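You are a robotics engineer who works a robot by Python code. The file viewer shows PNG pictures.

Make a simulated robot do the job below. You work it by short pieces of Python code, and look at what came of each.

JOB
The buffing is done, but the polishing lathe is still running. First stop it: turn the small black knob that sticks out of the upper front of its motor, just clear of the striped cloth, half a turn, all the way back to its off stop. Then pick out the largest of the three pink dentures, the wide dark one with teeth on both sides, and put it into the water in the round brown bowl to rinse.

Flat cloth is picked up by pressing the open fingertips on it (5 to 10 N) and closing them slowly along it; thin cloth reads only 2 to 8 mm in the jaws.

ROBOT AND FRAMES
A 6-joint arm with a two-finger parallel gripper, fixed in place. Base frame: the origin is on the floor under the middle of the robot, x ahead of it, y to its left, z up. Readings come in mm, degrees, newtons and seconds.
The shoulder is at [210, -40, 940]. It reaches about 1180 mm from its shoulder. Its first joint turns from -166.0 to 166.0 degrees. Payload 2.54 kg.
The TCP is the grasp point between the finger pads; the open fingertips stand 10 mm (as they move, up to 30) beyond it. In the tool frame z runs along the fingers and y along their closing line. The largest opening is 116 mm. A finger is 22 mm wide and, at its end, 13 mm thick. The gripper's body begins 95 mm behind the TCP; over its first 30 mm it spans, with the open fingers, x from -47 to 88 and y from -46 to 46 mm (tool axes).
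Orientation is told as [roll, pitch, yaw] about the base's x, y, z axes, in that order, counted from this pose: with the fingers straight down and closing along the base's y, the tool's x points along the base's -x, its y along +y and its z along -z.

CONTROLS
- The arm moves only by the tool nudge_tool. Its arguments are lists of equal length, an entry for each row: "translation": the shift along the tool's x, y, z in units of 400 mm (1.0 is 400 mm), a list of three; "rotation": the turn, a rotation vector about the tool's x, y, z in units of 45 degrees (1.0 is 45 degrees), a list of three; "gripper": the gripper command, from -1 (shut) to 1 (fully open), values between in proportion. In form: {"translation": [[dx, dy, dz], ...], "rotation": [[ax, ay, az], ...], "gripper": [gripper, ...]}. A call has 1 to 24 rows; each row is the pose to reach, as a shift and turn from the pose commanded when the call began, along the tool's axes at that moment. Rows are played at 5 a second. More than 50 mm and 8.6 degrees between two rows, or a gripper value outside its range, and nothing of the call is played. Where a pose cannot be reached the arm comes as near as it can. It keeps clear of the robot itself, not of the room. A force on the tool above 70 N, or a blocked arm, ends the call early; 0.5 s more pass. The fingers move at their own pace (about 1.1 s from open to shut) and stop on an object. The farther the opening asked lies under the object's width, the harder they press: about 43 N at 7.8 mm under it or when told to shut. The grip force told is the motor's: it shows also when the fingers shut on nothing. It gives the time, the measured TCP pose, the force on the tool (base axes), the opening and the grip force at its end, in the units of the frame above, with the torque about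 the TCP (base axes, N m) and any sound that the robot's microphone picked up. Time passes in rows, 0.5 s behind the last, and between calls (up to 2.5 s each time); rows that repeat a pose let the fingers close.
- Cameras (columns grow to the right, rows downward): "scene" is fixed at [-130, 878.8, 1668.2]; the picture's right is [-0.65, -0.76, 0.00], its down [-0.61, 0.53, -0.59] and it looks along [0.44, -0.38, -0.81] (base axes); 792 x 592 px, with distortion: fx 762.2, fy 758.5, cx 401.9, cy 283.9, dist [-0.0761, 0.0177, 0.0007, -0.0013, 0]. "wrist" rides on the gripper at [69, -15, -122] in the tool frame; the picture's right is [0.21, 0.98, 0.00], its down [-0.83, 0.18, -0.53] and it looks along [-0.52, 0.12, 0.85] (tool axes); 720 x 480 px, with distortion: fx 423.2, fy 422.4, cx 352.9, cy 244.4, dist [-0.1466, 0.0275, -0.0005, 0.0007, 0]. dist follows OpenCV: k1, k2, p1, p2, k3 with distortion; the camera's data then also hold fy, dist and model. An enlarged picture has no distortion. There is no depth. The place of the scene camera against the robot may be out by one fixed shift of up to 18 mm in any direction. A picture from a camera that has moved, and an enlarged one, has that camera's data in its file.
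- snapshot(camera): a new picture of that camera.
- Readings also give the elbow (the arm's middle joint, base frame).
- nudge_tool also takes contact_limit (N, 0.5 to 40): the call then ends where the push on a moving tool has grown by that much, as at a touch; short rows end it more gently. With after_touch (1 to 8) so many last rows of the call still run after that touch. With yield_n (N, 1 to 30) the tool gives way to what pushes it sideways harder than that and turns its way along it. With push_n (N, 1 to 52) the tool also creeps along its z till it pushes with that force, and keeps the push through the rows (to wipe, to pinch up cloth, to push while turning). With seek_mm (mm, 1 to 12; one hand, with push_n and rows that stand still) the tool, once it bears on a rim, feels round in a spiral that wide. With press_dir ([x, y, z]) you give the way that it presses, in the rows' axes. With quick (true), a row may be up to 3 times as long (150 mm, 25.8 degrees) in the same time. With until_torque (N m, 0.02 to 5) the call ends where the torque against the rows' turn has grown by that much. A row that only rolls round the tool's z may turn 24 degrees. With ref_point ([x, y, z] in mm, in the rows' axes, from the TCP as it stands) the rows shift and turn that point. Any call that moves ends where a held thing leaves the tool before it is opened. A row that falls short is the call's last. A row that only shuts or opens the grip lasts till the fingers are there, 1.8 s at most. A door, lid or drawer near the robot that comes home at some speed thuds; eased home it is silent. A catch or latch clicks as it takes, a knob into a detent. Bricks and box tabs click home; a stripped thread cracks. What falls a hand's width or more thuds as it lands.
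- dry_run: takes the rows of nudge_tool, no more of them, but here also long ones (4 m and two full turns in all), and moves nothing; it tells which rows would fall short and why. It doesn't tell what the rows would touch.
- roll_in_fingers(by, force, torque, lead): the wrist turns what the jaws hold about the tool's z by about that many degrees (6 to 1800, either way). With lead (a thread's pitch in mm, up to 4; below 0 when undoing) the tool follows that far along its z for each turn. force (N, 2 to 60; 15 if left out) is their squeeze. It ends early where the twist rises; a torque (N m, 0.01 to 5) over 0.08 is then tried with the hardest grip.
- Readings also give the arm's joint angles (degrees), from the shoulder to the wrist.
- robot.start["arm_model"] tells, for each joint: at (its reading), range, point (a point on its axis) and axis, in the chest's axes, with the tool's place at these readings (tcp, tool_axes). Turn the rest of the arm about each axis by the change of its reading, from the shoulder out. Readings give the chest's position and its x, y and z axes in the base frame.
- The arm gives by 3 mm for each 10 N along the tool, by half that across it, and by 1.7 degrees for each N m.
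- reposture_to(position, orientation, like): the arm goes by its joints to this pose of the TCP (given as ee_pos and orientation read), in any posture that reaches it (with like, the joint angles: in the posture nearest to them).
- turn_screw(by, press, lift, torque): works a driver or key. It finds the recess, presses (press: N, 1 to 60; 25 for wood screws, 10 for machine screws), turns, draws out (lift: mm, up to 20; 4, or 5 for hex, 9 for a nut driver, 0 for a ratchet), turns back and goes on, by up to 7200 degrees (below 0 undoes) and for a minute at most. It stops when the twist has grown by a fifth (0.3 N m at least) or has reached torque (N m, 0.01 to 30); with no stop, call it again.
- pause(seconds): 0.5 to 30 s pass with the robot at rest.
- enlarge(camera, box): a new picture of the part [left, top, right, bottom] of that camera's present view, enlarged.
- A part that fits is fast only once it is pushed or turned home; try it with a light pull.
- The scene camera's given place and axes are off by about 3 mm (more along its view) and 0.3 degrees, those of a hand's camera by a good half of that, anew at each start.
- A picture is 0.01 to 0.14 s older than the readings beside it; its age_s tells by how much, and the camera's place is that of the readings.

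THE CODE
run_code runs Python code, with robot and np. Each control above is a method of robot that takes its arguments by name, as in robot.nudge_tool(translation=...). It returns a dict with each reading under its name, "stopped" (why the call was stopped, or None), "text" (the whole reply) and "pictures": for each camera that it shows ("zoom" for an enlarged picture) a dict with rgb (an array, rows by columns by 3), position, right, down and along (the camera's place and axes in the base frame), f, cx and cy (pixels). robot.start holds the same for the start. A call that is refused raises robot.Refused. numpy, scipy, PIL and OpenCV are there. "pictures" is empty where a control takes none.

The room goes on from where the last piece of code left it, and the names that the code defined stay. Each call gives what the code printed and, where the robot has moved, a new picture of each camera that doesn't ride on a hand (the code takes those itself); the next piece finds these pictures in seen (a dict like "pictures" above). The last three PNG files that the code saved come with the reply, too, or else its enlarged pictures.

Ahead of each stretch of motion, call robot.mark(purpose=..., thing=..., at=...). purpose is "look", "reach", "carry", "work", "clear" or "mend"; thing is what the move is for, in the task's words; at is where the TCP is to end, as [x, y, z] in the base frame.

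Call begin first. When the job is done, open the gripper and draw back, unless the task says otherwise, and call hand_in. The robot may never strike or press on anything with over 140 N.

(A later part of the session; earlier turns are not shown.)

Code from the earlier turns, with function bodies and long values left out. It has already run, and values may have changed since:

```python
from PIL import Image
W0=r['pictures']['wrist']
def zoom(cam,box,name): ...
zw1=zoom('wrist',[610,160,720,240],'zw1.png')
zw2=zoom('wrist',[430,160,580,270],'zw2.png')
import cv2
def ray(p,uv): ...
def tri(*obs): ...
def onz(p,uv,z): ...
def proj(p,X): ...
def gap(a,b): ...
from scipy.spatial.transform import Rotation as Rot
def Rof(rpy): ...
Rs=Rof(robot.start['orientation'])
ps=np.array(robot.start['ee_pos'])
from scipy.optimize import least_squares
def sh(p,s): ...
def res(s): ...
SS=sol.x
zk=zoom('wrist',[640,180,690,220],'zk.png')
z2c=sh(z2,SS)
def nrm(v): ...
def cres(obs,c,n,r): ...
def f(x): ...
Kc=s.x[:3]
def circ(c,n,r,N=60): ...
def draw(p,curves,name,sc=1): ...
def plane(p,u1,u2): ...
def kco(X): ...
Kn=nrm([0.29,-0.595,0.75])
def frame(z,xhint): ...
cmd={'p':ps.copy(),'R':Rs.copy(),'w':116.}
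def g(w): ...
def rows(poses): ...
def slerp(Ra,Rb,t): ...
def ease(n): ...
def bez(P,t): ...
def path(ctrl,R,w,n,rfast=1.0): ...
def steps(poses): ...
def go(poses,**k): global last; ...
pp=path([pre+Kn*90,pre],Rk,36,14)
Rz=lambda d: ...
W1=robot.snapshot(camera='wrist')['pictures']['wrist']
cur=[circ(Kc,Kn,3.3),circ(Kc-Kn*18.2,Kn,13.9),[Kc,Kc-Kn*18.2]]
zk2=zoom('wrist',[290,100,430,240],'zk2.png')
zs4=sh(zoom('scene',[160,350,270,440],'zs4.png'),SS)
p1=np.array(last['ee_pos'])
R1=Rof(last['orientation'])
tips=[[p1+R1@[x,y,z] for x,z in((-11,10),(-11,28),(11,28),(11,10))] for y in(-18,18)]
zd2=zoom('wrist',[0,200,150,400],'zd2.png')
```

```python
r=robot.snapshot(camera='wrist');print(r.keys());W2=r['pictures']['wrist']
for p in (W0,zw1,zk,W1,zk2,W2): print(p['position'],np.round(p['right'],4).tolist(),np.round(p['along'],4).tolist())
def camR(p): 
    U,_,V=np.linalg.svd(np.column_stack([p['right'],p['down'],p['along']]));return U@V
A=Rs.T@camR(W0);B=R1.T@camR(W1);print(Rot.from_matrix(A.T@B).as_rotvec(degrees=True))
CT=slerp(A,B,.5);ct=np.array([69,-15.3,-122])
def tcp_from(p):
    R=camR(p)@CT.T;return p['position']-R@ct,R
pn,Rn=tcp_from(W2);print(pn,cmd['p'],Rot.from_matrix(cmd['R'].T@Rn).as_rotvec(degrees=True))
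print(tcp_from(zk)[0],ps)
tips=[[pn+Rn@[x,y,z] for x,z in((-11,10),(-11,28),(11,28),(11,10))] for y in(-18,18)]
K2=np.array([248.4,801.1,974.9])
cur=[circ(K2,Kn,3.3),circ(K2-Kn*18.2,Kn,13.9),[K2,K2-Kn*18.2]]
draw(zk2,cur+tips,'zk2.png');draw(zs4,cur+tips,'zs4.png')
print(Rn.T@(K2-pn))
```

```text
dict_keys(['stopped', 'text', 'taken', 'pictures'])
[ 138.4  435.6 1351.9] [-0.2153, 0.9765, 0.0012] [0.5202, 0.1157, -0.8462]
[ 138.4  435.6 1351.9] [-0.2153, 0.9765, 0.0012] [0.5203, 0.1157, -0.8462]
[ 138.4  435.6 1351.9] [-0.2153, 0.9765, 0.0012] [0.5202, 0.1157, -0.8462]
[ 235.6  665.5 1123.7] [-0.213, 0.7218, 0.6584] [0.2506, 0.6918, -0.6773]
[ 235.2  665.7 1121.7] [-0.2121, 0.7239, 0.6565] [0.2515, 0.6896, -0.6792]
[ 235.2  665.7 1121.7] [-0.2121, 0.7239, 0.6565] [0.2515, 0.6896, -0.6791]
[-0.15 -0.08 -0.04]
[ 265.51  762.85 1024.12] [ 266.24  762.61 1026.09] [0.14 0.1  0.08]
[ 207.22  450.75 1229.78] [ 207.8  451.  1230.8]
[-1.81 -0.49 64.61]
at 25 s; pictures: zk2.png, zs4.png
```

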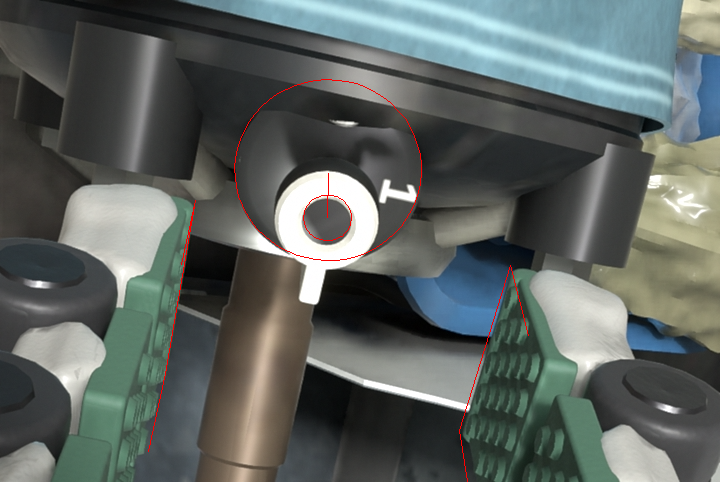

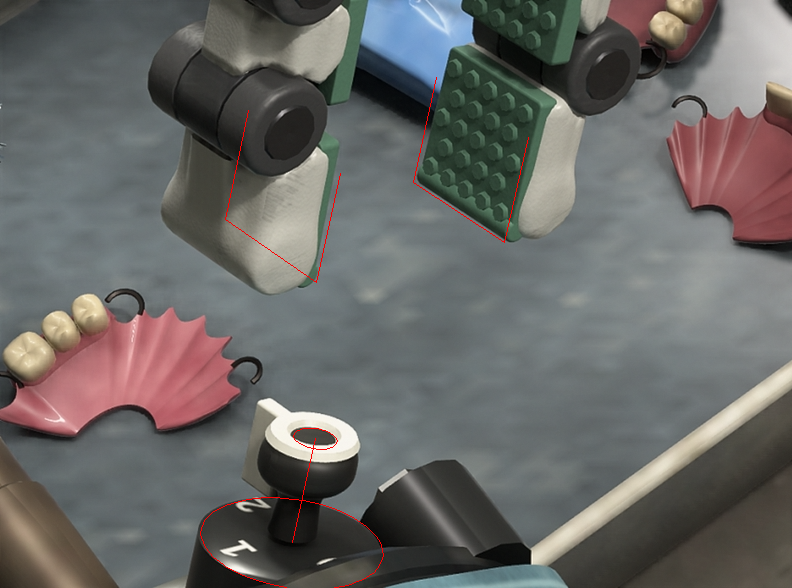

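```python
cmd['p']=pn.copy()
tgt=pn+Rn@[-1.6,-0.5,44.6]
robot.mark(purpose='reach',thing='small black knob of the lathe',at=tgt.tolist())
pp=path([tgt],cmd['R'],26,6)
go(pp)
zk3=zoom('wrist',[290,120,430,260],'zk3.png')
zs5=sh(zoom('scene',[160,380,250,450],'zs5.png'),SS)
zk3=zoom('wrist',[290,120,430,260],'zk3.png')
print(tgt,tcp_from(zk3)[0])
```

```text
t: 26.9
ee_pos: [253.6, 788.5, 994.6]
orientation: [39.8, 13.0, 11.1]
ft_force: [-0.3, -0.5, -0.9]
wrist_torque: [-0.03, 0.02, -0.03]
gripper_width: 26.0
grasp_force: 0.1
joint angles: [-80.4, 30.1, 0.0, 111.5, 27.3, 57.4, 65.9]
elbow: [245.3, 178.3, 1326.7]
joints allow a turn about the tool's z of: [100.0, -230.0]
chest position: [210.4, 1.7, 939.4]
chest axes: [[1.0, 0.0, -0.0005], [0.0, 1.0, -0.0017], [0.0005, 0.0017, 1.0]]
zk3.png (482, 720, 3) 1432.0 335.3 428.8
zs5.png (588, 792, 3) 6253.6 2022.8 -795.1
zk3.png (482, 720, 3) 1432.0 335.3 428.8
[254.04 789.19 989.96] [253.44 788.45 994.6 ]
at 28 s; pictures: scene, zs5.png, zk3.png
```

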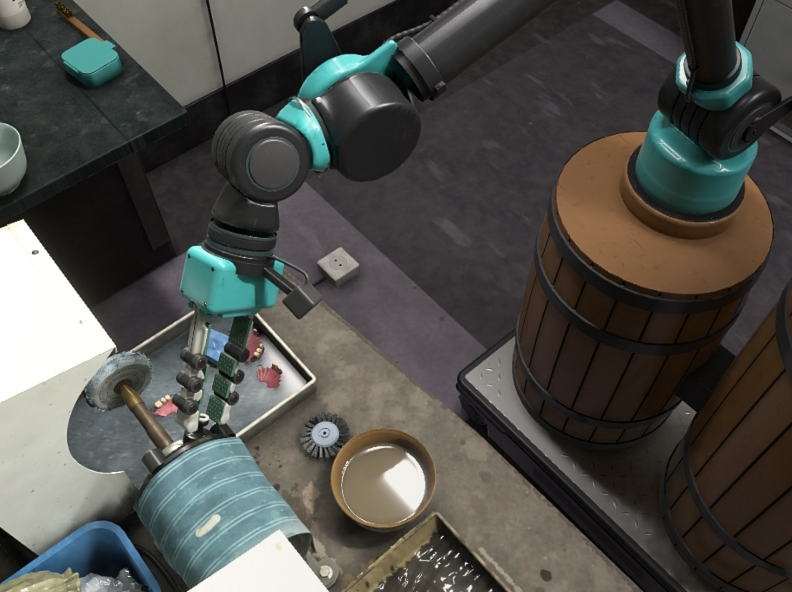

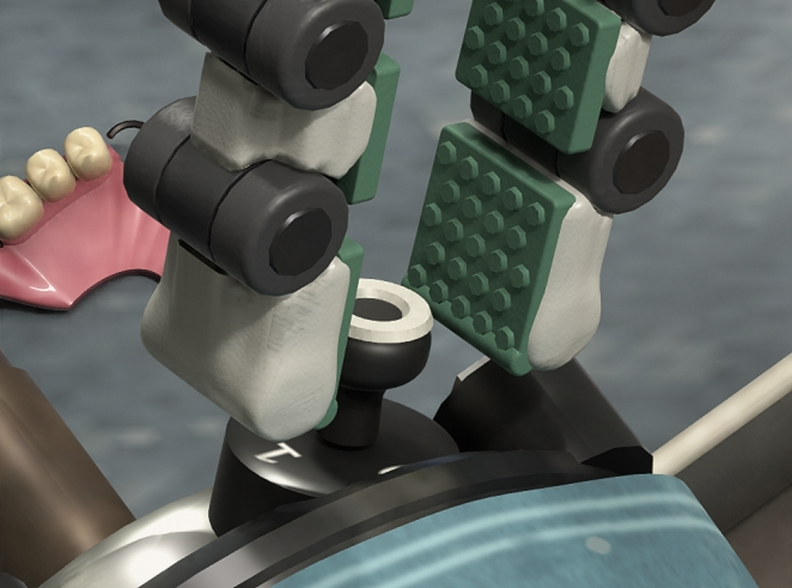

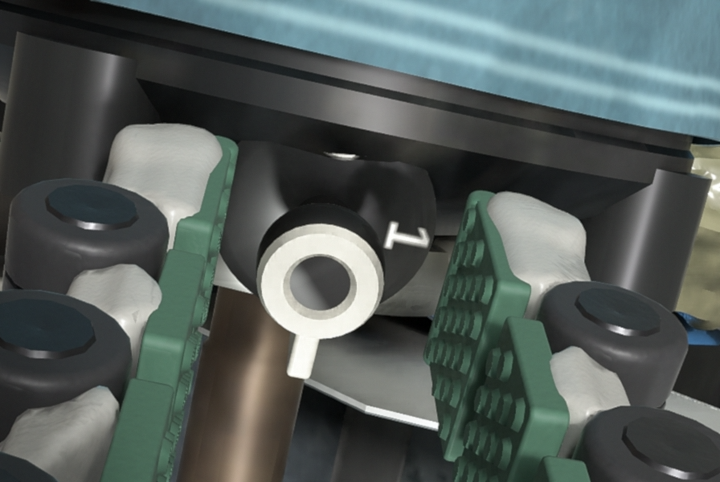

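```python
zs5=sh(zoom('scene',[160,380,250,450],'zs5.png'),SS)
zk3=zoom('wrist',[290,120,430,260],'zk3.png')
pn,Rn=tcp_from(zk3)
print(tgt,pn,Rn.T@(K2-pn))
tips=[[pn+Rn@[x,y,z] for x,z in((-11,10),(-11,29),(11,29),(11,10))] for y in(-13,13)]
draw(zk3,cur+tips,'zk3.png');draw(zs5,cur+tips,'zs5.png')
```

```text
zs5.png (588, 792, 3) 6253.6 2022.8 -795.1
zk3.png (482, 720, 3) 1432.0 335.3 428.8
[254.04 789.19 989.96] [253.44 788.46 994.6 ] [-1.97 -2.29 23.76]
at 31 s; pictures: zk3.png, zs5.png
```

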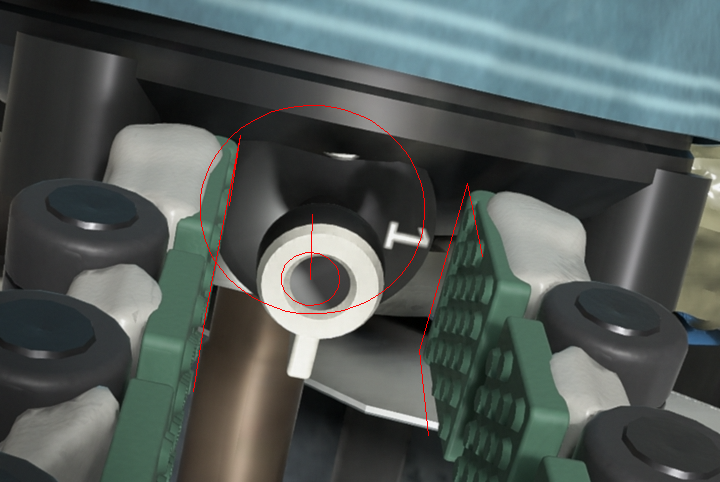

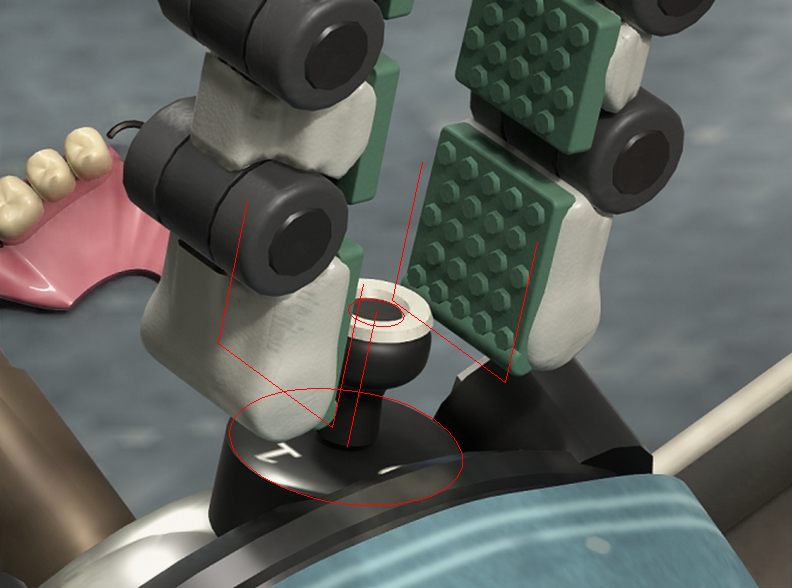

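```python
X,e=tri((zk3,(317,279)),(zs5,(366,314)));print(X,e,Rn.T@(X-pn))
X,e=tri((zk3,(319,281)),(zs5,(376,311)));print(X,e,Rn.T@(X-pn))
# axis refit
bo=[(zs5,u) for u in [(226,437),(240,465),(280,490),(320,500),(400,403),(440,425),(458,447)]]+[(zk3,u) for u in [(427,175),(437,212),(430,250),(410,280),(385,298),(235,280),(222,258),(255,298)]]
ro=[(zk3,u) for u in [(290,281),(349,281),(319,254),(319,309)]]+[(zs5,u) for u in [(403,314),(374,299)]]
def f(x):
    c=x[:3];n=nrm([x[3],x[4],1])
    return np.array(cres(ro,c,n,x[5])+cres(bo,c-n*x[6],n,x[7]))
s=least_squares(f,[247,801,978,0.39,-0.8,3.3,18,14]);print(s.x,s.fun);n3=nrm([s.x[3],s.x[4],1]);print(n3,np.degrees(Rn.T@n3))
```

```text
[248.57 802.12 975.19] [0.3, 0.3] [-2.25 -1.32 24.09]
[248.1  801.21 976.18] [0.2, 0.2] [-1.42 -1.41 22.94]
[248.28 801.59 975.99   0.39  -0.8    3.43  18.21  14.15] [-0.11 -0.1  -0.16  0.18  0.33 -0.15 -0.38  0.03  0.29 -0.12 -0.04  0.05
  0.07 -0.29  0.1   0.23  0.18 -0.09  0.06 -0.3   0.21]
[ 0.29 -0.6   0.75] [ -0.11  -0.33 -57.29]
at 31 s; pictures: none, as the robot has not moved
```

```python
cmd['p']=pn.copy()
tgt=pn+Rn@[-1.7,-1.2,3.6]
robot.mark(purpose='reach',thing='small black knob of the lathe',at=tgt.tolist())
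go([(tgt,cmd['R'],26),(tgt,cmd['R'],9)])
zs5=sh(zoom('scene',[160,380,250,450],'zs5.png'),SS)
zk3=zoom('wrist',[290,120,430,260],'zk3.png')
print(tgt)
```

```text
t: 32.3
ee_pos: [254.8, 790.8, 990.8]
orientation: [39.8, 12.7, 11.2]
ft_force: [0.5, -1.6, 0.0]
wrist_torque: [-0.1, -0.02, 0.03]
gripper_width: 14.6
grasp_force: 23.5
joint angles: [-80.5, 30.5, 0.0, 111.9, 27.1, 57.3, 65.7]
elbow: [244.4, 183.2, 1324.3]
joints allow a turn about the tool's z of: [100.0, -230.0]
chest position: [210.4, 1.7, 939.4]
chest axes: [[1.0, 0.0, -0.0005], [0.0, 1.0, -0.0018], [0.0005, 0.0018, 1.0]]
zs5.png (588, 792, 3) 6253.6 2022.8 -795.1
zk3.png (482, 720, 3) 1432.0 335.3 428.8
[254.02 789.97 990.77]
at 33 s; pictures: scene, zs5.png, zk3.png
```

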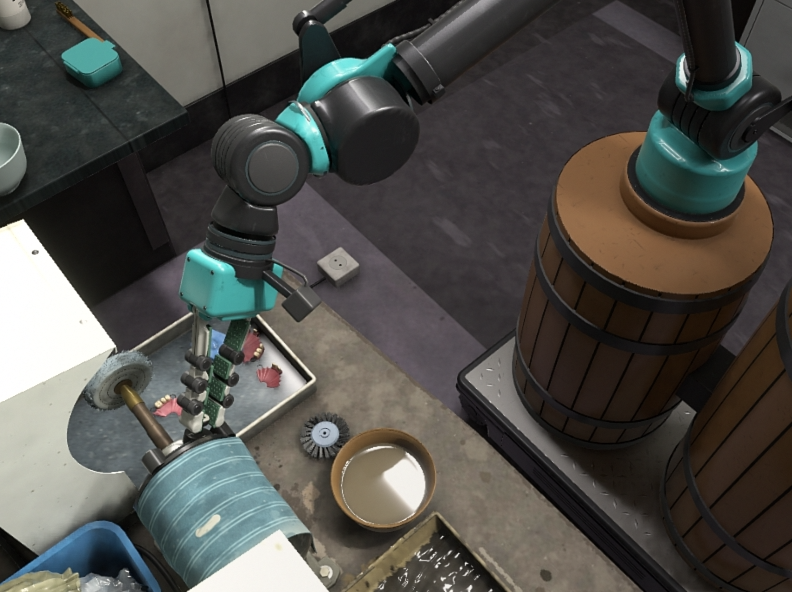

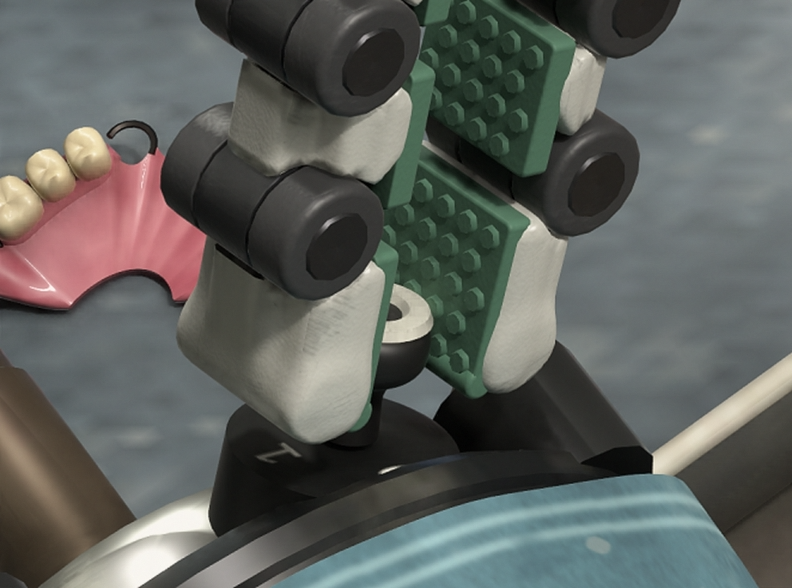

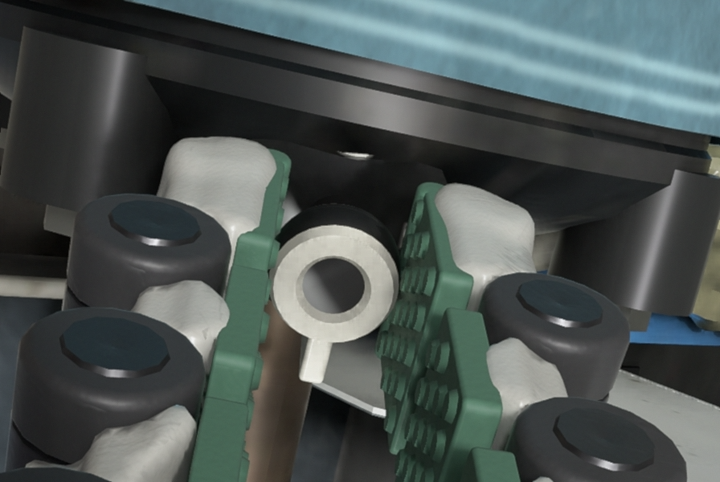

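```python
robot.mark(purpose='work',thing='small black knob of the lathe',at=cmd['p'].tolist())
Rg=cmd['R'].copy();pg=cmd['p'].copy()
angs=[4,12,24,38,53,68,83,98,113,128,141,152,161,168,173,177,180,182,184,186,188]
go([(pg,Rg@Rz(-a),9) for a in angs],until_torque=0.2)
print(Rot.from_matrix(Rg.T@Rof(last['orientation'])).as_rotvec(degrees=True), np.array(last['wrist_torque'])@Kn)
zs6=sh(zoom('scene',[160,380,250,450],'zs5.png'),SS)
zk4=zoom('wrist',[290,120,430,260],'zk3.png')
```

```text
t: 37.5
ee_pos: [255.2, 790.9, 990.6]
orientation: [-40.6, -10.6, -166.0]
ft_force: [1.2, -1.0, -0.1]
wrist_torque: [0.02, -0.06, -0.05]
gripper_width: 14.6
grasp_force: 23.9
joint angles: [-80.4, 30.5, 0.0, 112.0, 27.5, 57.2, -118.0]
elbow: [246.0, 183.9, 1323.8]
joints allow a turn about the tool's z of: [290.0, -50.0]
chest position: [210.4, 1.7, 939.4]
chest axes: [[1.0, 0.0, -0.0006], [0.0, 1.0, -0.0017], [0.0006, 0.0017, 1.0]]
heard: click, click
stopped in row 20: the torque grew by the amount asked; the commanded pose is now the measured one
[  0.27   0.4  176.33] 0.0039987505856324875
zs5.png (588, 792, 3) 6253.6 2022.8 -795.1
zk3.png (482, 720, 3) 1432.0 335.3 428.8
at 38 s; pictures: scene, zs5.png, zk3.png
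```

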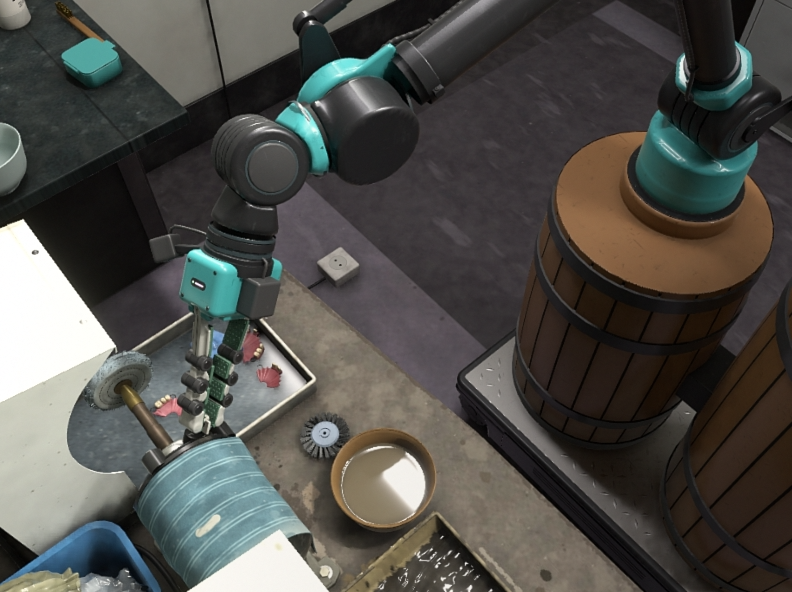

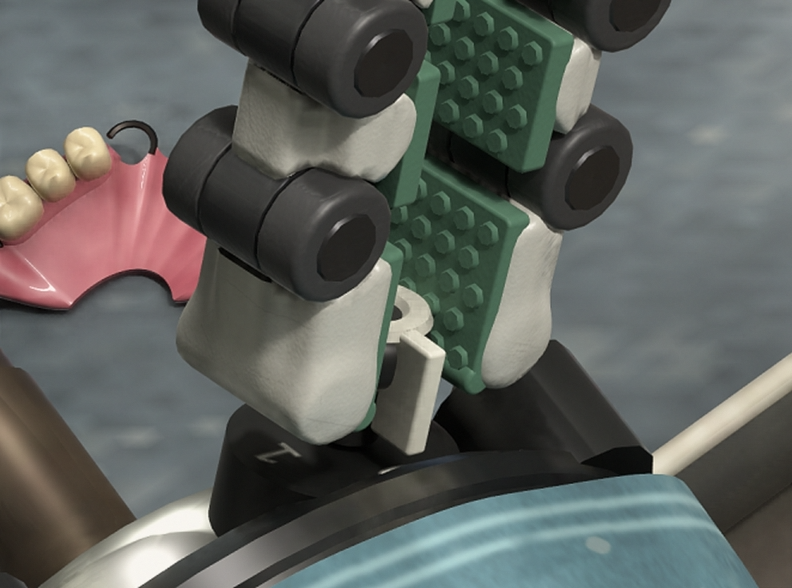

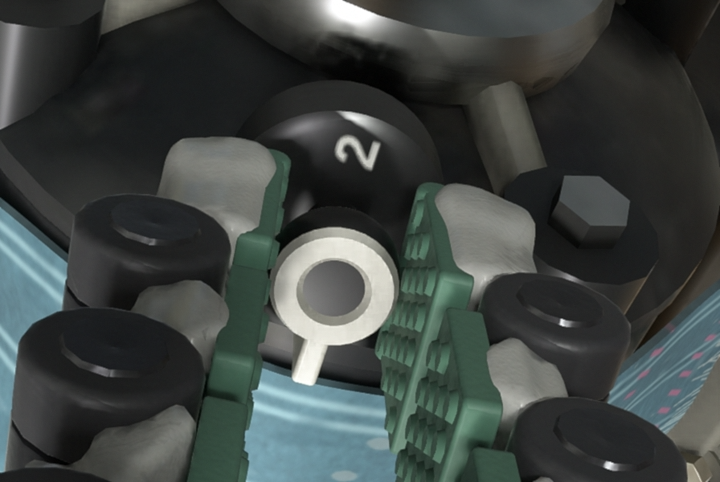

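```python
F={'tooth big':((z2c,(444,150)),(zw2,(151,309)),(zd2,(88,326))),
'incisor':((z2c,(478,155)),(zw2,(143,282)),(zd2,(55,300))),
'tooth3 a':((z2c,(483,247)),(zw2,(226,215)),(zd2,(141,198))),
'tooth3 b':((z2c,(493,232)),(zw2,(208,218)),(zd2,(114,208))),
'tooth3 c':((z2c,(503,213)),(zw2,(189,223)),(zd2,(87,219))),
'tip near':((z2c,(434,287)),(zw2,(275,226)),(zd2,(225,192))),
'clasp far':((z2c,(380,159)),(zw2,(186,347)),(zd2,(168,351))),
'small clasp':((z2c,(495,292)),(zw2,(254,179)),(zd2,(164,149))),
'small tip':((z2c,(523,377)),(zw2,(311,103)),(zd2,(210,53))),
'small tip2':((z2c,(497,357)),(zw2,(305,135)),(zd2,(218,86))),
'blue c1':((z2c,(428,215)),(zw2,(217,268)),(zd2,(172,258))),
'blue c2':((z2c,(362,288)),(zw2,(322,262)),(zd2,(308,222))),
'blue c3':((z2c,(228,218)),(zw2,(322,405)),(zd2,(364,350))),
'blue c4':((z2c,(277,146)),(zw2,(238,421)),(zd2,(270,403))),
}
D={}
for k,v in F.items():
    X,e=tri(*v);D[k]=X;print(k,X,e,tri(v[1],v[2])[0],tri(v[0],v[2])[0])
def ortho(p,z,x0=330,x1=490,y0=620,y1=780,s=5):
    # picture: right = +y, down = +x
    xs=np.arange(x0,x1,1/s);ys=np.arange(y0,y1,1/s)
    XX,YY=np.meshgrid(xs,ys,indexing='ij');P=np.stack([XX,YY,np.full_like(XX,z)],-1).reshape(-1,3)
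    uv=proj(p,P).astype(np.float32)
    im=cv2.remap(p['rgb'],uv[0].reshape(XX.shape),uv[1].reshape(XX.shape),cv2.INTER_CUBIC)
    ov=im.copy()
    for x in range(x0,x1,10):
        cv2.line(ov,(0,(x-x0)*s),(im.shape[1],(x-x0)*s),(255,255,0),1);cv2.putText(im,str(x),(0,(x-x0)*s-2),0,.4,(255,255,255));cv2.putText(ov,str(x),(0,(x-x0)*s-2),0,.4,(255,255,255))
    for y in range(y0,y1,10):
        cv2.line(ov,((y-y0)*s,0),((y-y0)*s,im.shape[0]),(255,255,0),1);cv2.putText(im,str(y),((y-y0)*s+2,12),0,.4,(255,255,255));cv2.putText(ov,str(y),((y-y0)*s+2,12),0,.4,(255,255,255))
    return cv2.addWeighted(im,.75,ov,.25,0)
Image.fromarray(ortho(zd2,787)).save('a.png');Image.fromarray(ortho(z2c,787)).save('b.png');Image.fromarray(ortho(zw2,787)).save('c.png')
```

```text
tooth big [420.32 666.59 795.72] [1.7, 0.7, 1.0] [420.01 666.65 794.55] [419.21 666.97 798.26]
incisor [409.49 659.38 797.41] [1.9, 0.9, 1.2] [409.73 659.76 794.83] [406.16 660.39 803.9 ]
tooth3 a [378.18 678.75 797.13] [1.6, 1.3, 0.3] [378.05 678.91 795.48] [377.35 679.16 800.08]
tooth3 b [380.59 672.82 797.49] [1.6, 1.4, 0.3] [380.33 672.88 796.1 ] [379.86 673.24 800.32]
tooth3 c [383.16 666.56 799.14] [2.0, 1.4, 0.9] [383.47 667.04 795.99] [380.37 667.55 805.82]
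tip near [380.   699.21 792.17] [0.6, 0.6, 0.1] [379.77 699.14 791.95] [380.17 699.26 792.47]
clasp far [433.45 685.23 794.5 ] [1.0, 0.6, 0.4] [432.88 685.06 794.55] [434.02 685.23 794.13]
small clasp [364.16 684.6  792.86] [0.9, 0.9, 0.2] [363.67 684.35 792.93] [364.57 684.64 792.99]
small tip [334.78 695.27 787.41] [0.3, 0.9, 0.6] [335.08 695.66 786.  ] [335.12 695.33 787.71]
small tip2 [345.82 697.5  788.39] [0.7, 0.5, 0.2] [345.61 697.45 788.01] [345.82 697.58 789.04]
blue c1 [401.26 685.48 794.16] [2.9, 2.2, 1.1] [401.78 686.3  789.74] [398.61 686.32 801.  ]
blue c2 [389.44 719.42 799.  ] [2.4, 3.0, 1.0] [390.7  721.03 793.5 ] [388.5  719.88 803.65]
blue c3 [441.36 739.1  803.25] [1.2, 0.6, 1.4] [438.45 737.23 807.11] [444.05 739.   799.24]
blue c4 [454.66 711.31 804.12] [1.2, 0.4, 0.9] [453.45 710.81 804.96] [456.24 711.2  802.16]
at 38 s; pictures: a.png, b.png, c.png
```

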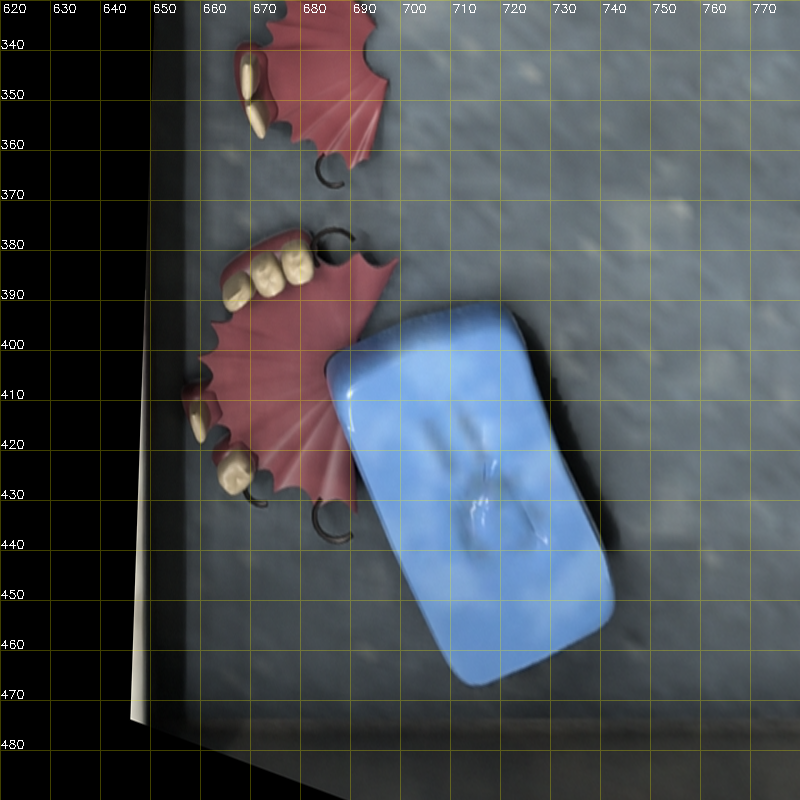

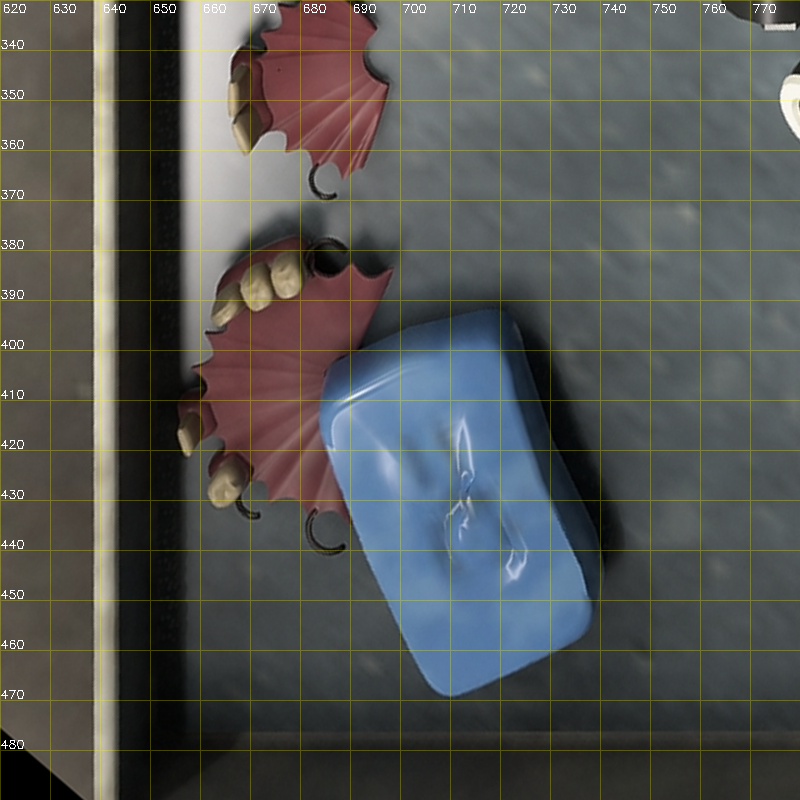

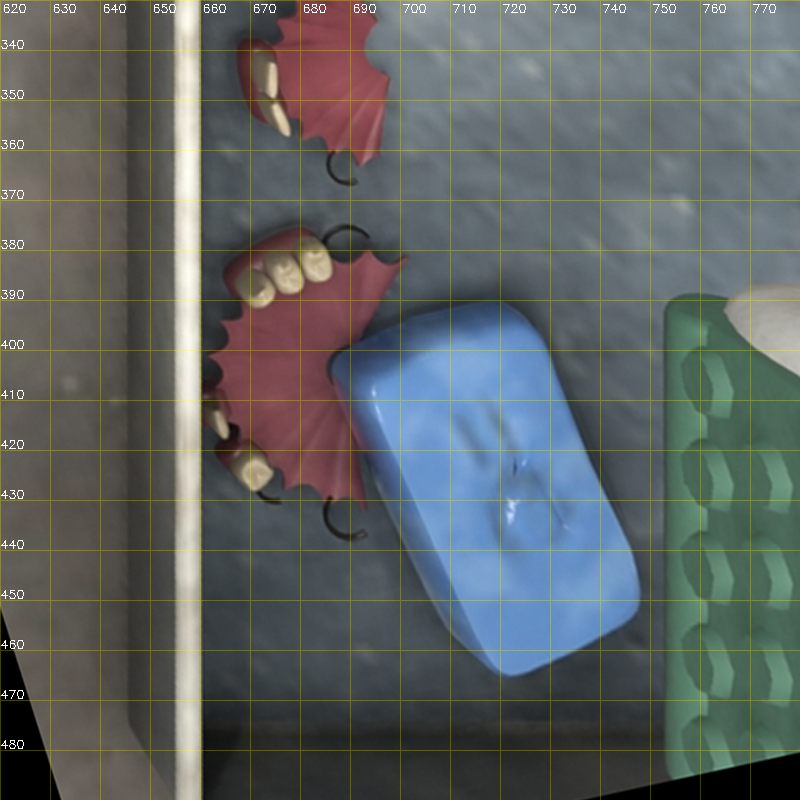

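```python
Rd=Rof([0,0,96])
hov=np.array([404,677,858.])
p0=cmd['p'].copy();Rc=cmd['R'].copy()
pp=[(p0,Rc,26)]
N=20
for t in ease(N):
    p=bez([p0,p0+Kn*130,hov+[0,0,150],hov],t)
    u=np.clip((t-0.07)/0.88,0,1)
    pp.append((p,None,26 if t<0.12 else 66))
us=np.r_[0,0,0,0,np.cumsum([.3,.6,.85,1,1,1,1,1,1,1,1,1,1,.9,.7,.45,.2])];us/=us[-1]
pp=[(p,slerp(Rc,Rd,u),w) for (p,_,w),u in zip(pp,us)]
print(len(pp),steps(pp))
for p,R,w in pp: print(p,p+R@[0,0,30],p+R@[90,-15,-122],w)
print(robot.dry_run(**rows(pp))['text'])
```

```text
21 (np.float64(24.240006518660284), np.float64(7.20592805682502))
[255.2 790.9 990.6] [246.41 808.83 968.21] [ 375.76  750.87 1074.69] 26
[255.9  789.48 992.38] [247.12 807.41 969.99] [ 376.47  749.45 1076.47] 26
[258.1  785.3  997.44] [249.31 803.23 975.05] [ 378.66  745.27 1081.53] 26
[ 261.99  778.62 1004.97] [253.2  796.55 982.58] [ 382.55  738.59 1089.06] 26
[ 267.84  769.86 1013.76] [259.51 787.71 991.13] [ 387.55  727.18 1097.77] 26
[ 275.9   759.54 1022.34] [268.48 777.17 999.23] [ 393.62  711.65 1106.35] 66
[ 286.24  748.24 1029.18] [ 280.06  765.44 1005.39] [ 400.57  693.23 1113.52] 66
[ 298.73  736.6  1032.92] [ 293.92  753.09 1008.33] [ 408.23  673.69 1118.14] 66
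[ 312.95  725.17 1032.49] [ 309.41  740.78 1007.11] [ 416.8   655.02 1119.11] 66
[ 328.23  714.49 1027.25] [ 325.84  729.03 1001.12] [ 425.7   637.85 1115.77] 66
[ 343.73  704.95 1017.1 ] [342.35 718.26 990.25] [ 434.19  622.69 1107.98] 66
[ 358.55  696.83 1002.41] [358.01 708.77 974.89] [ 441.48  609.91 1096.08] 66
[371.82 690.27 983.99] [371.96 700.72 955.87] [ 446.82  599.7  1080.85] 66
[382.91 685.26 963.03] [383.53 694.12 934.37] [ 449.7   592.13 1063.4 ] 66
[391.46 681.7  940.89] [392.38 688.9  911.79] [ 449.88  587.13 1045.07] 66
[397.43 679.37 919.06] [398.45 684.87 889.59] [ 447.49  584.51 1027.26] 66
[401.12 678.   898.96] [402.05 681.79 869.22] [ 442.92  584.01 1011.34] 66
[403.04 677.33 881.88] [403.71 679.58 851.98] [437.62 585.09 998.09] 66
[403.8  677.07 868.89] [404.17 678.14 838.91] [432.96 586.81 988.1 ] 66
[403.99 677.   860.76] [404.11 677.33 830.76] [429.78 588.3  981.91] 66
[404. 677. 858.] [404. 677. 828.] [428.33 589.06 980.  ] 66
every row is in reach
at 38 s; pictures: scene
```

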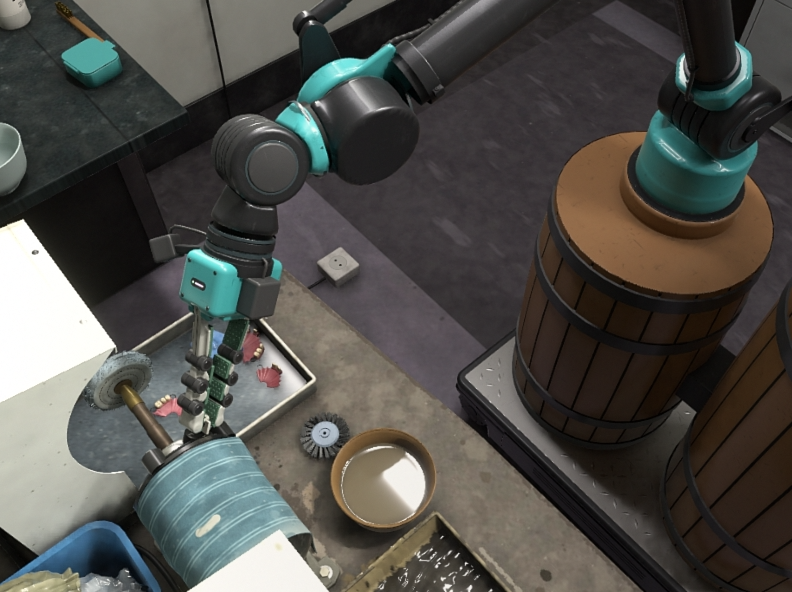

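```python
pb=p0+Kn*28
robot.mark(purpose='clear',thing='small black knob of the lathe',at=pb.tolist())
go([(p0,Rc,27)]+[(p0+Kn*d,Rc,27) for d in (6,17,28)])
zs7=sh(zoom('scene',[160,380,250,450],'zs7.png'),SS)
robot.mark(purpose='reach',thing='largest pink denture',at=[404,677,812])
N=16
us=np.cumsum([.3,.6,.85,1,1,1,1,1,1,1,1,1,.9,.7,.45,.2]);us/=us[-1]
pp=[(bez([pb,pb+Kn*60,hov+[0,0,150],hov],t),slerp(Rc,Rd,u),66) for t,u in zip(ease(N),us)]
print(steps(pp))
go(pp)
W3=robot.snapshot(camera='wrist')['pictures']['wrist'];draw(W3,[],'w3.png',2)
```

```text
t: 39.4
ee_pos: [262.6, 775.5, 1011.9]
orientation: [-40.5, -10.6, -166.0]
ft_force: [0.0, -0.2, -1.0]
wrist_torque: [-0.02, 0.01, 0.02]
gripper_width: 26.8
grasp_force: 0.0
joint angles: [-79.4, 27.8, 0.0, 110.2, 28.0, 57.8, -118.9]
elbow: [247.8, 162.7, 1334.7]
joints allow a turn about the tool's z of: [290.0, -50.0]
chest position: [210.4, 1.7, 939.4]
chest axes: [[1.0, 0.0001, -0.0005], [-0.0001, 1.0, -0.0017], [0.0005, 0.0017, 1.0]]
zs7.png (588, 792, 3) 6253.6 2022.8 -795.1
(np.float64(29.12612679547535), np.float64(7.760230215042332))
t: 43.0
ee_pos: [405.1, 676.0, 858.9]
orientation: [0.3, -0.1, 96.2]
ft_force: [0.7, 0.0, 0.3]
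wrist_torque: [-0.01, -0.05, -0.01]
gripper_width: 66.5
grasp_force: 0.1
joint angles: [-74.8, 40.0, 0.0, 116.5, 0.2, 89.8, -21.3]
elbow: [287.2, 233.3, 1282.7]
joints allow a turn about the tool's z of: [190.0, -150.0]
chest position: [210.5, 1.8, 939.4]
chest axes: [[1.0, 0.0, -0.0006], [0.0, 1.0, -0.0019], [0.0006, 0.0019, 1.0]]
at 43 s; pictures: scene, zs7.png, w3.png
```

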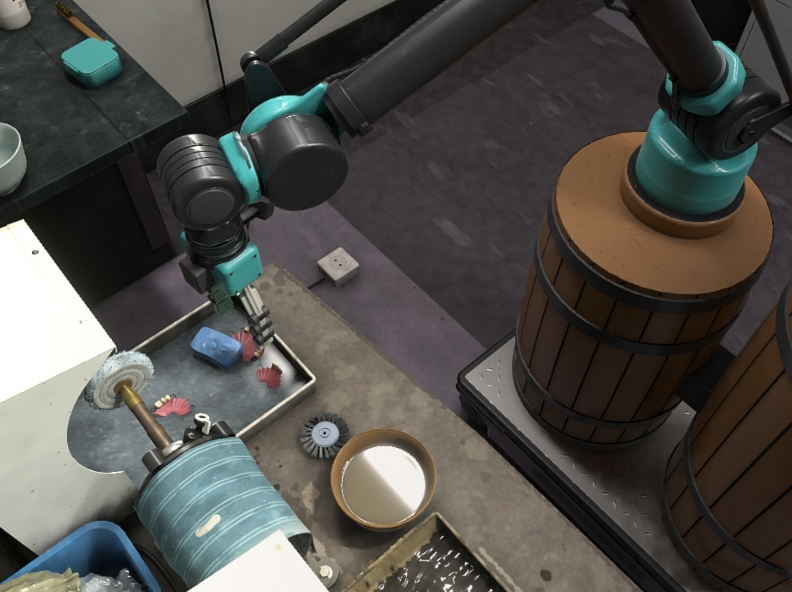

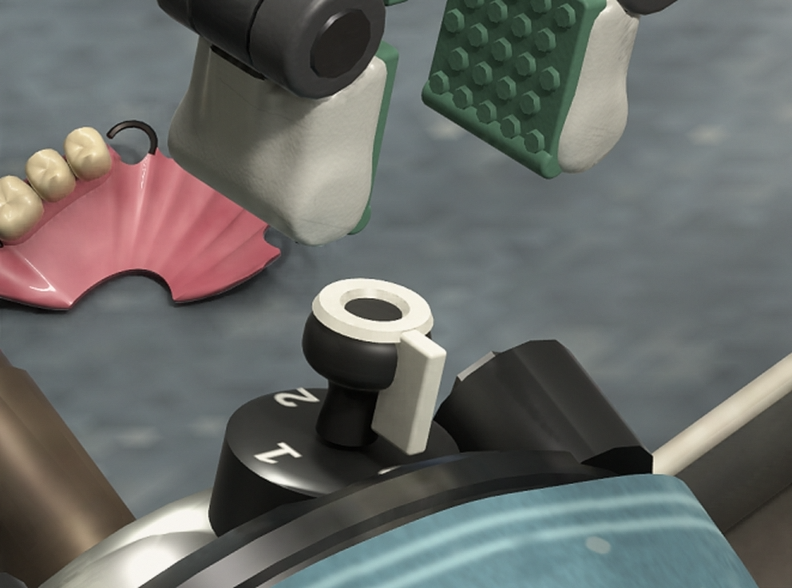

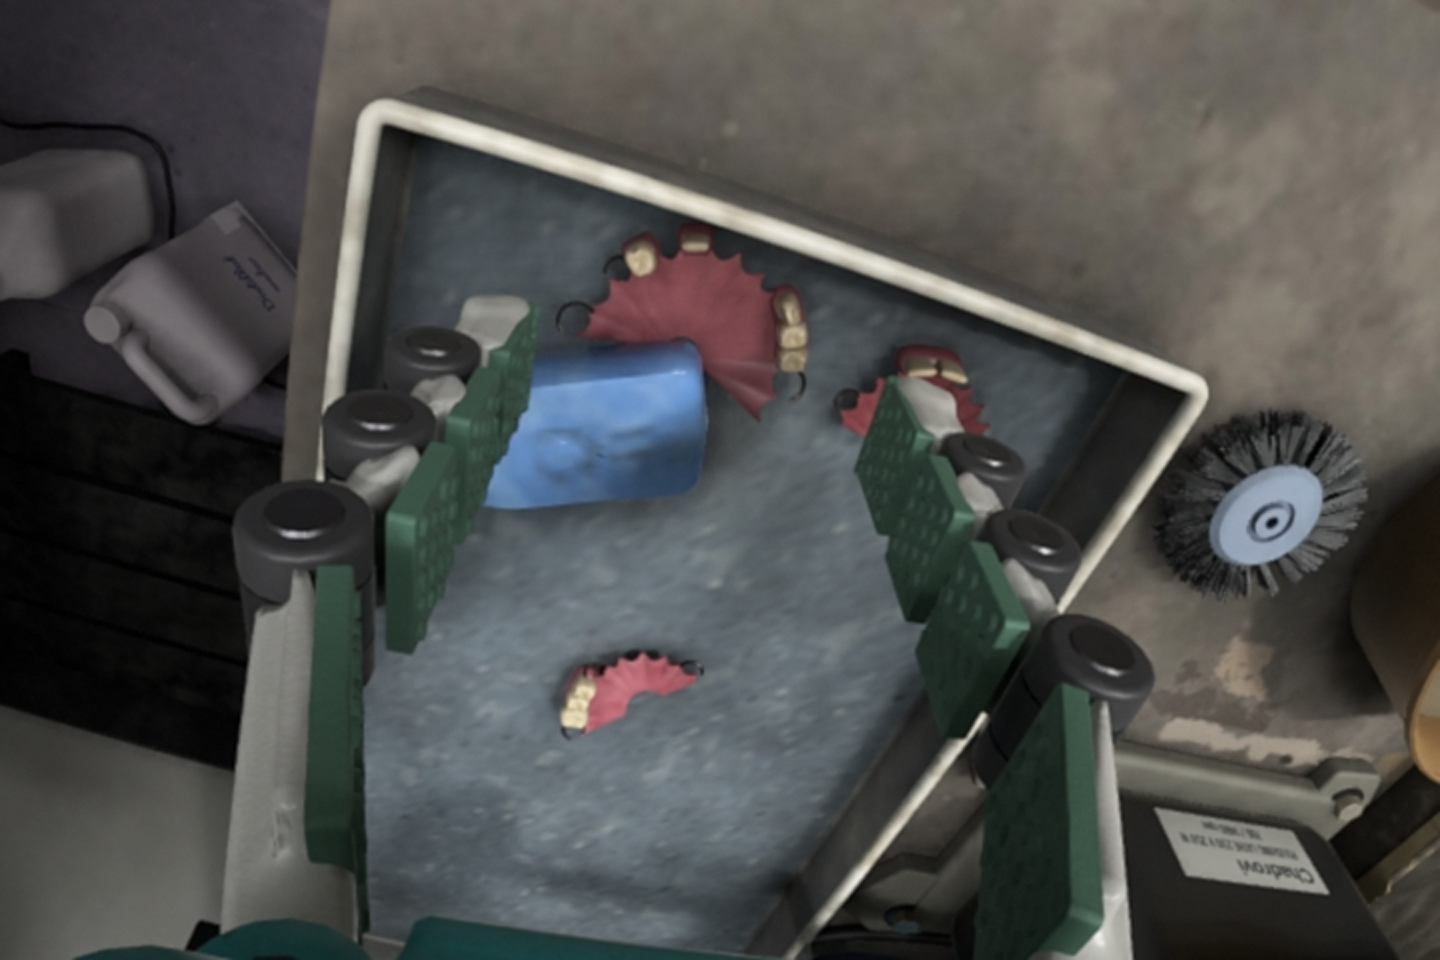

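```python
zd3=zoom('wrist',[255,90,465,230],'zd3.png')
zs8=sh(zoom('scene',[180,290,312,389],'zs8.png'),SS)
wh1=zoom('scene',[70,335,180,418],'wh1.png')
print(tcp_from(zd3)[0])
```

```text
zd3.png (482, 720, 3) 1407.8 335.4 530.1
zs8.png (588, 792, 3) 4473.1 1315.3 -36.0
wh1.png (588, 792, 3) 5263.8 2329.0 -356.4
[403.52 676.42 858.19]
at 43 s; pictures: zd3.png, zs8.png, wh1.png
```

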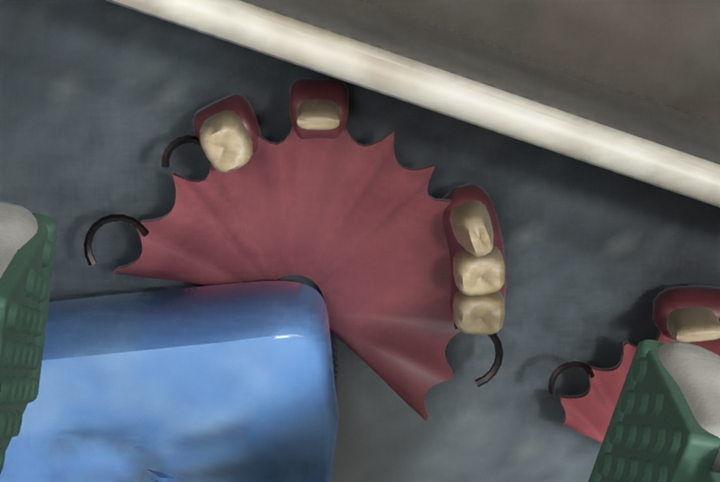

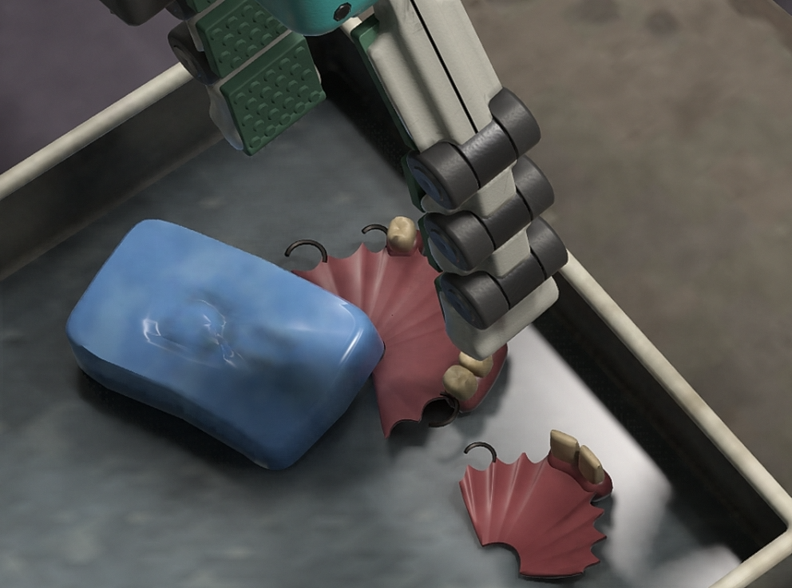

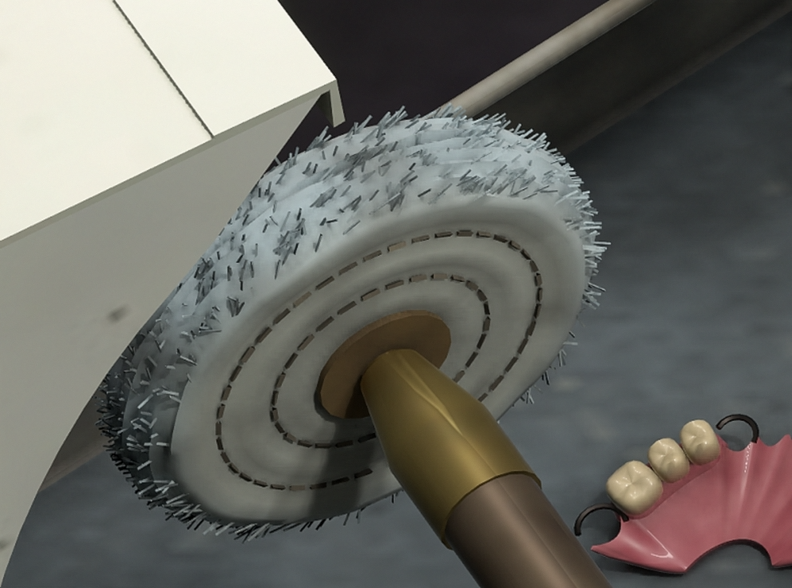

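```python
zd3=zoom('wrist',[255,90,465,230],'zd3.png')
wh2=robot.enlarge(camera='scene',box=[70,335,180,418])['pictures']['zoom']
print('wheel diff',np.abs(wh2['rgb'].astype(float)-wh1['rgb'])[120:220,300:560].mean(),np.abs(wh2['rgb'].astype(float)-wh1['rgb'])[200:380,640:780].mean())
W3=robot.snapshot(camera='wrist')['pictures']['wrist']
pn,Rn=tcp_from(zd3);print(pn)
F={'tooth big':((zs8,(401,228)),(zd3,(227,147)),(zd2,(88,326))),
'tooth3 a':((zs8,(460,378)),(zd3,(480,316)),(zd2,(141,198))),
'tip near':((zs8,(386,436)),(zd3,(426,419)),(zd2,(225,192))),
'tip far':((zs8,(290,271)),(zd3,(113,271)),(zd2,(191,335))),
'clasp far end':((zs8,(287,256)),(zd3,(92,264)),(zd2,(187,347))),
'clasp2 end':((zs8,(363,232)),(zd3,(165,166)),(zd2,(118,340))),
'spike':((zs8,(362,244)),(zd3,(174,176)),(zd2,(124,334))),
'small clasp end':((zs8,(465,452)),(zd3,(552,394)),(zd2,(181,149))),
'small tip':((zs8,(459,483)),(zd3,(565,424)),(zd2,(201,135))),
'clasp near end':((zd3,(477,384)),(zd2,(190,181))),
}
for k,v in F.items():
    X,e=tri(*v);D[k]=X;print(k,X,e,tri(v[0],v[1])[0],tri(v[-2],v[-1])[0])
def orth0(p,z,x0,x1,y0,y1,s=2):
    XX,YY=np.meshgrid(np.arange(x0,x1,1/s),np.arange(y0,y1,1/s),indexing='ij');P=np.stack([XX,YY,np.full_like(XX,z)],-1).reshape(-1,3)
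    uv=proj(p,P).astype(np.float32);im=cv2.remap(p['rgb'].mean(2).astype(np.float32),uv[0].reshape(XX.shape),uv[1].reshape(XX.shape),cv2.INTER_LINEAR)
    im=cv2.GaussianBlur(im,(0,0),1.5)-cv2.GaussianBlur(im,(0,0),8);return (im-im.mean())/im.std()
for a,b in((W3,zd2),(W3,z2c)):
    print([(z,round(float((orth0(a,z,325,385,705,765)*orth0(b,z,325,385,705,765)).mean()),2)) for z in range(772,795,2)])
# table
print([(z,round(float((orth0(W3,z,300,400,590,630)*orth0(z2c,z,300,400,590,630)).mean()),2)) for z in range(766,795,2)])
```

```text
zd3.png (482, 720, 3) 1407.8 335.4 530.1
wheel diff 0.8023717948717949 0.803994708994709
[403.52 676.42 858.19]
tooth big [420.78 667.01 796.2 ] [1.1, 0.8, 1.6] [421.24 667.08 797.62] [420.78 667.44 793.97]
tooth3 a [379.95 679.22 795.2 ] [0.7, 0.8, 1.2] [380.47 679.24 795.99] [379.77 679.69 793.64]
tip near [380.84 699.26 791.54] [0.4, 0.3, 0.5] [381.09 699.22 791.89] [380.76 699.54 790.77]
tip far [431.42 691.32 791.09] [0.7, 0.2, 0.8] [431.64 691.38 791.74] [431.33 691.47 790.23]
clasp far end [434.26 690.16 793.18] [0.4, 0.4, 0.7] [434.44 690.23 793.73] [434.29 690.35 792.47]
clasp2 end [428.12 673.44 793.11] [0.6, 0.4, 0.9] [428.36 673.42 793.94] [428.19 673.76 791.76]
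spike [426.73 674.95 791.7 ] [0.4, 0.3, 0.6] [426.88 675.01 792.18] [426.73 675.09 791.02]
small clasp end [364.94 688.51 793.16] [0.4, 0.4, 0.7] [365.24 688.55 793.54] [364.79 688.74 792.4 ]
small tip [360.69 693.42 791.41] [0.1, 0.2, 0.3] [360.72 693.56 791.46] [360.69 693.37 791.49]
clasp near end [375.83 690.96 791.85] [0.5, 0.5] [375.83 690.96 791.85] [375.83 690.96 791.85]
[(772, 0.14), (774, 0.04), (776, -0.05), (778, -0.06), (780, 0.03), (782, 0.26), (784, 0.45), (786, 0.29), (788, 0.04), (790, -0.07), (792, -0.05), (794, 0.03)]
[(772, -0.01), (774, 0.06), (776, 0.1), (778, 0.02), (780, -0.09), (782, -0.03), (784, 0.29), (786, 0.3), (788, -0.03), (790, -0.1), (792, 0.0), (794, 0.05)]
[(766, 0.0), (768, -0.0), (770, -0.01), (772, -0.02), (774, -0.03), (776, -0.02), (778, 0.01), (780, 0.05), (782, 0.07), (784, 0.04), (786, 0.01), (788, 0.0), (790, 0.01), (792, 0.02), (794, 0.03)]
at 43 s; pictures: zd3.png
```

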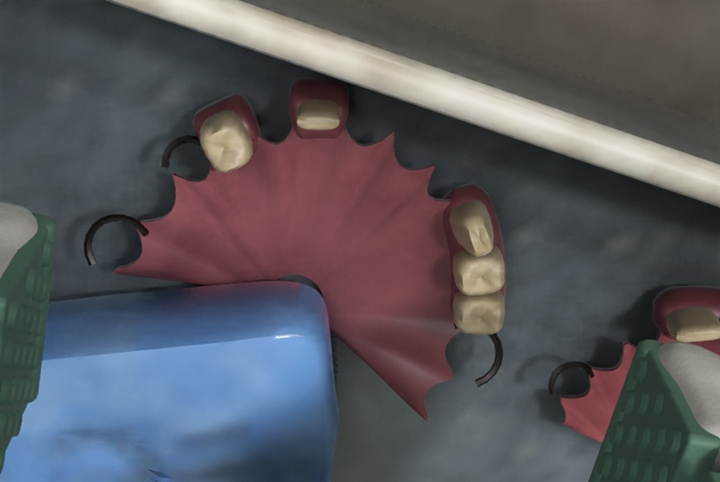

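```python
def foot(c,yaw,w,name,srcs):
    ims=[]
    for p in srcs:
        x0,y0,s=345,640,7
        im=ortho(p,792,x0-5,460,y0,720,s);x0-=5
        R=Rof([0,0,yaw])
        for sg in(-1,1):
            P=[np.array([c[0],c[1],0])+R@[x,sg*y,0] for x,y in((-11,w/2),(11,w/2),(11,w/2+13),(-11,w/2+13))]
            cv2.polylines(im,[np.array([[(q[1]-y0)*s,(q[0]-x0)*s] for q in P]).astype(np.int32)],True,(0,255,0),1)
        ims.append(im)
    Image.fromarray(np.hstack(ims)).save(name)
foot((407,679),100,66,'a.png',[zd3,z2c])
tips=[[pn+Rn@[x,y,z] for x,z in((-11,10),(-11,24),(11,24),(11,10))] for y in(-33.2,33.2)]
zt=robot.enlarge(camera='wrist',box=[210,110,510,310])['pictures']['zoom']
draw(zt,tips,'b.png');draw(zs8,tips,'c.png')
```

```text
at 43 s; pictures: a.png, b.png, c.png
```

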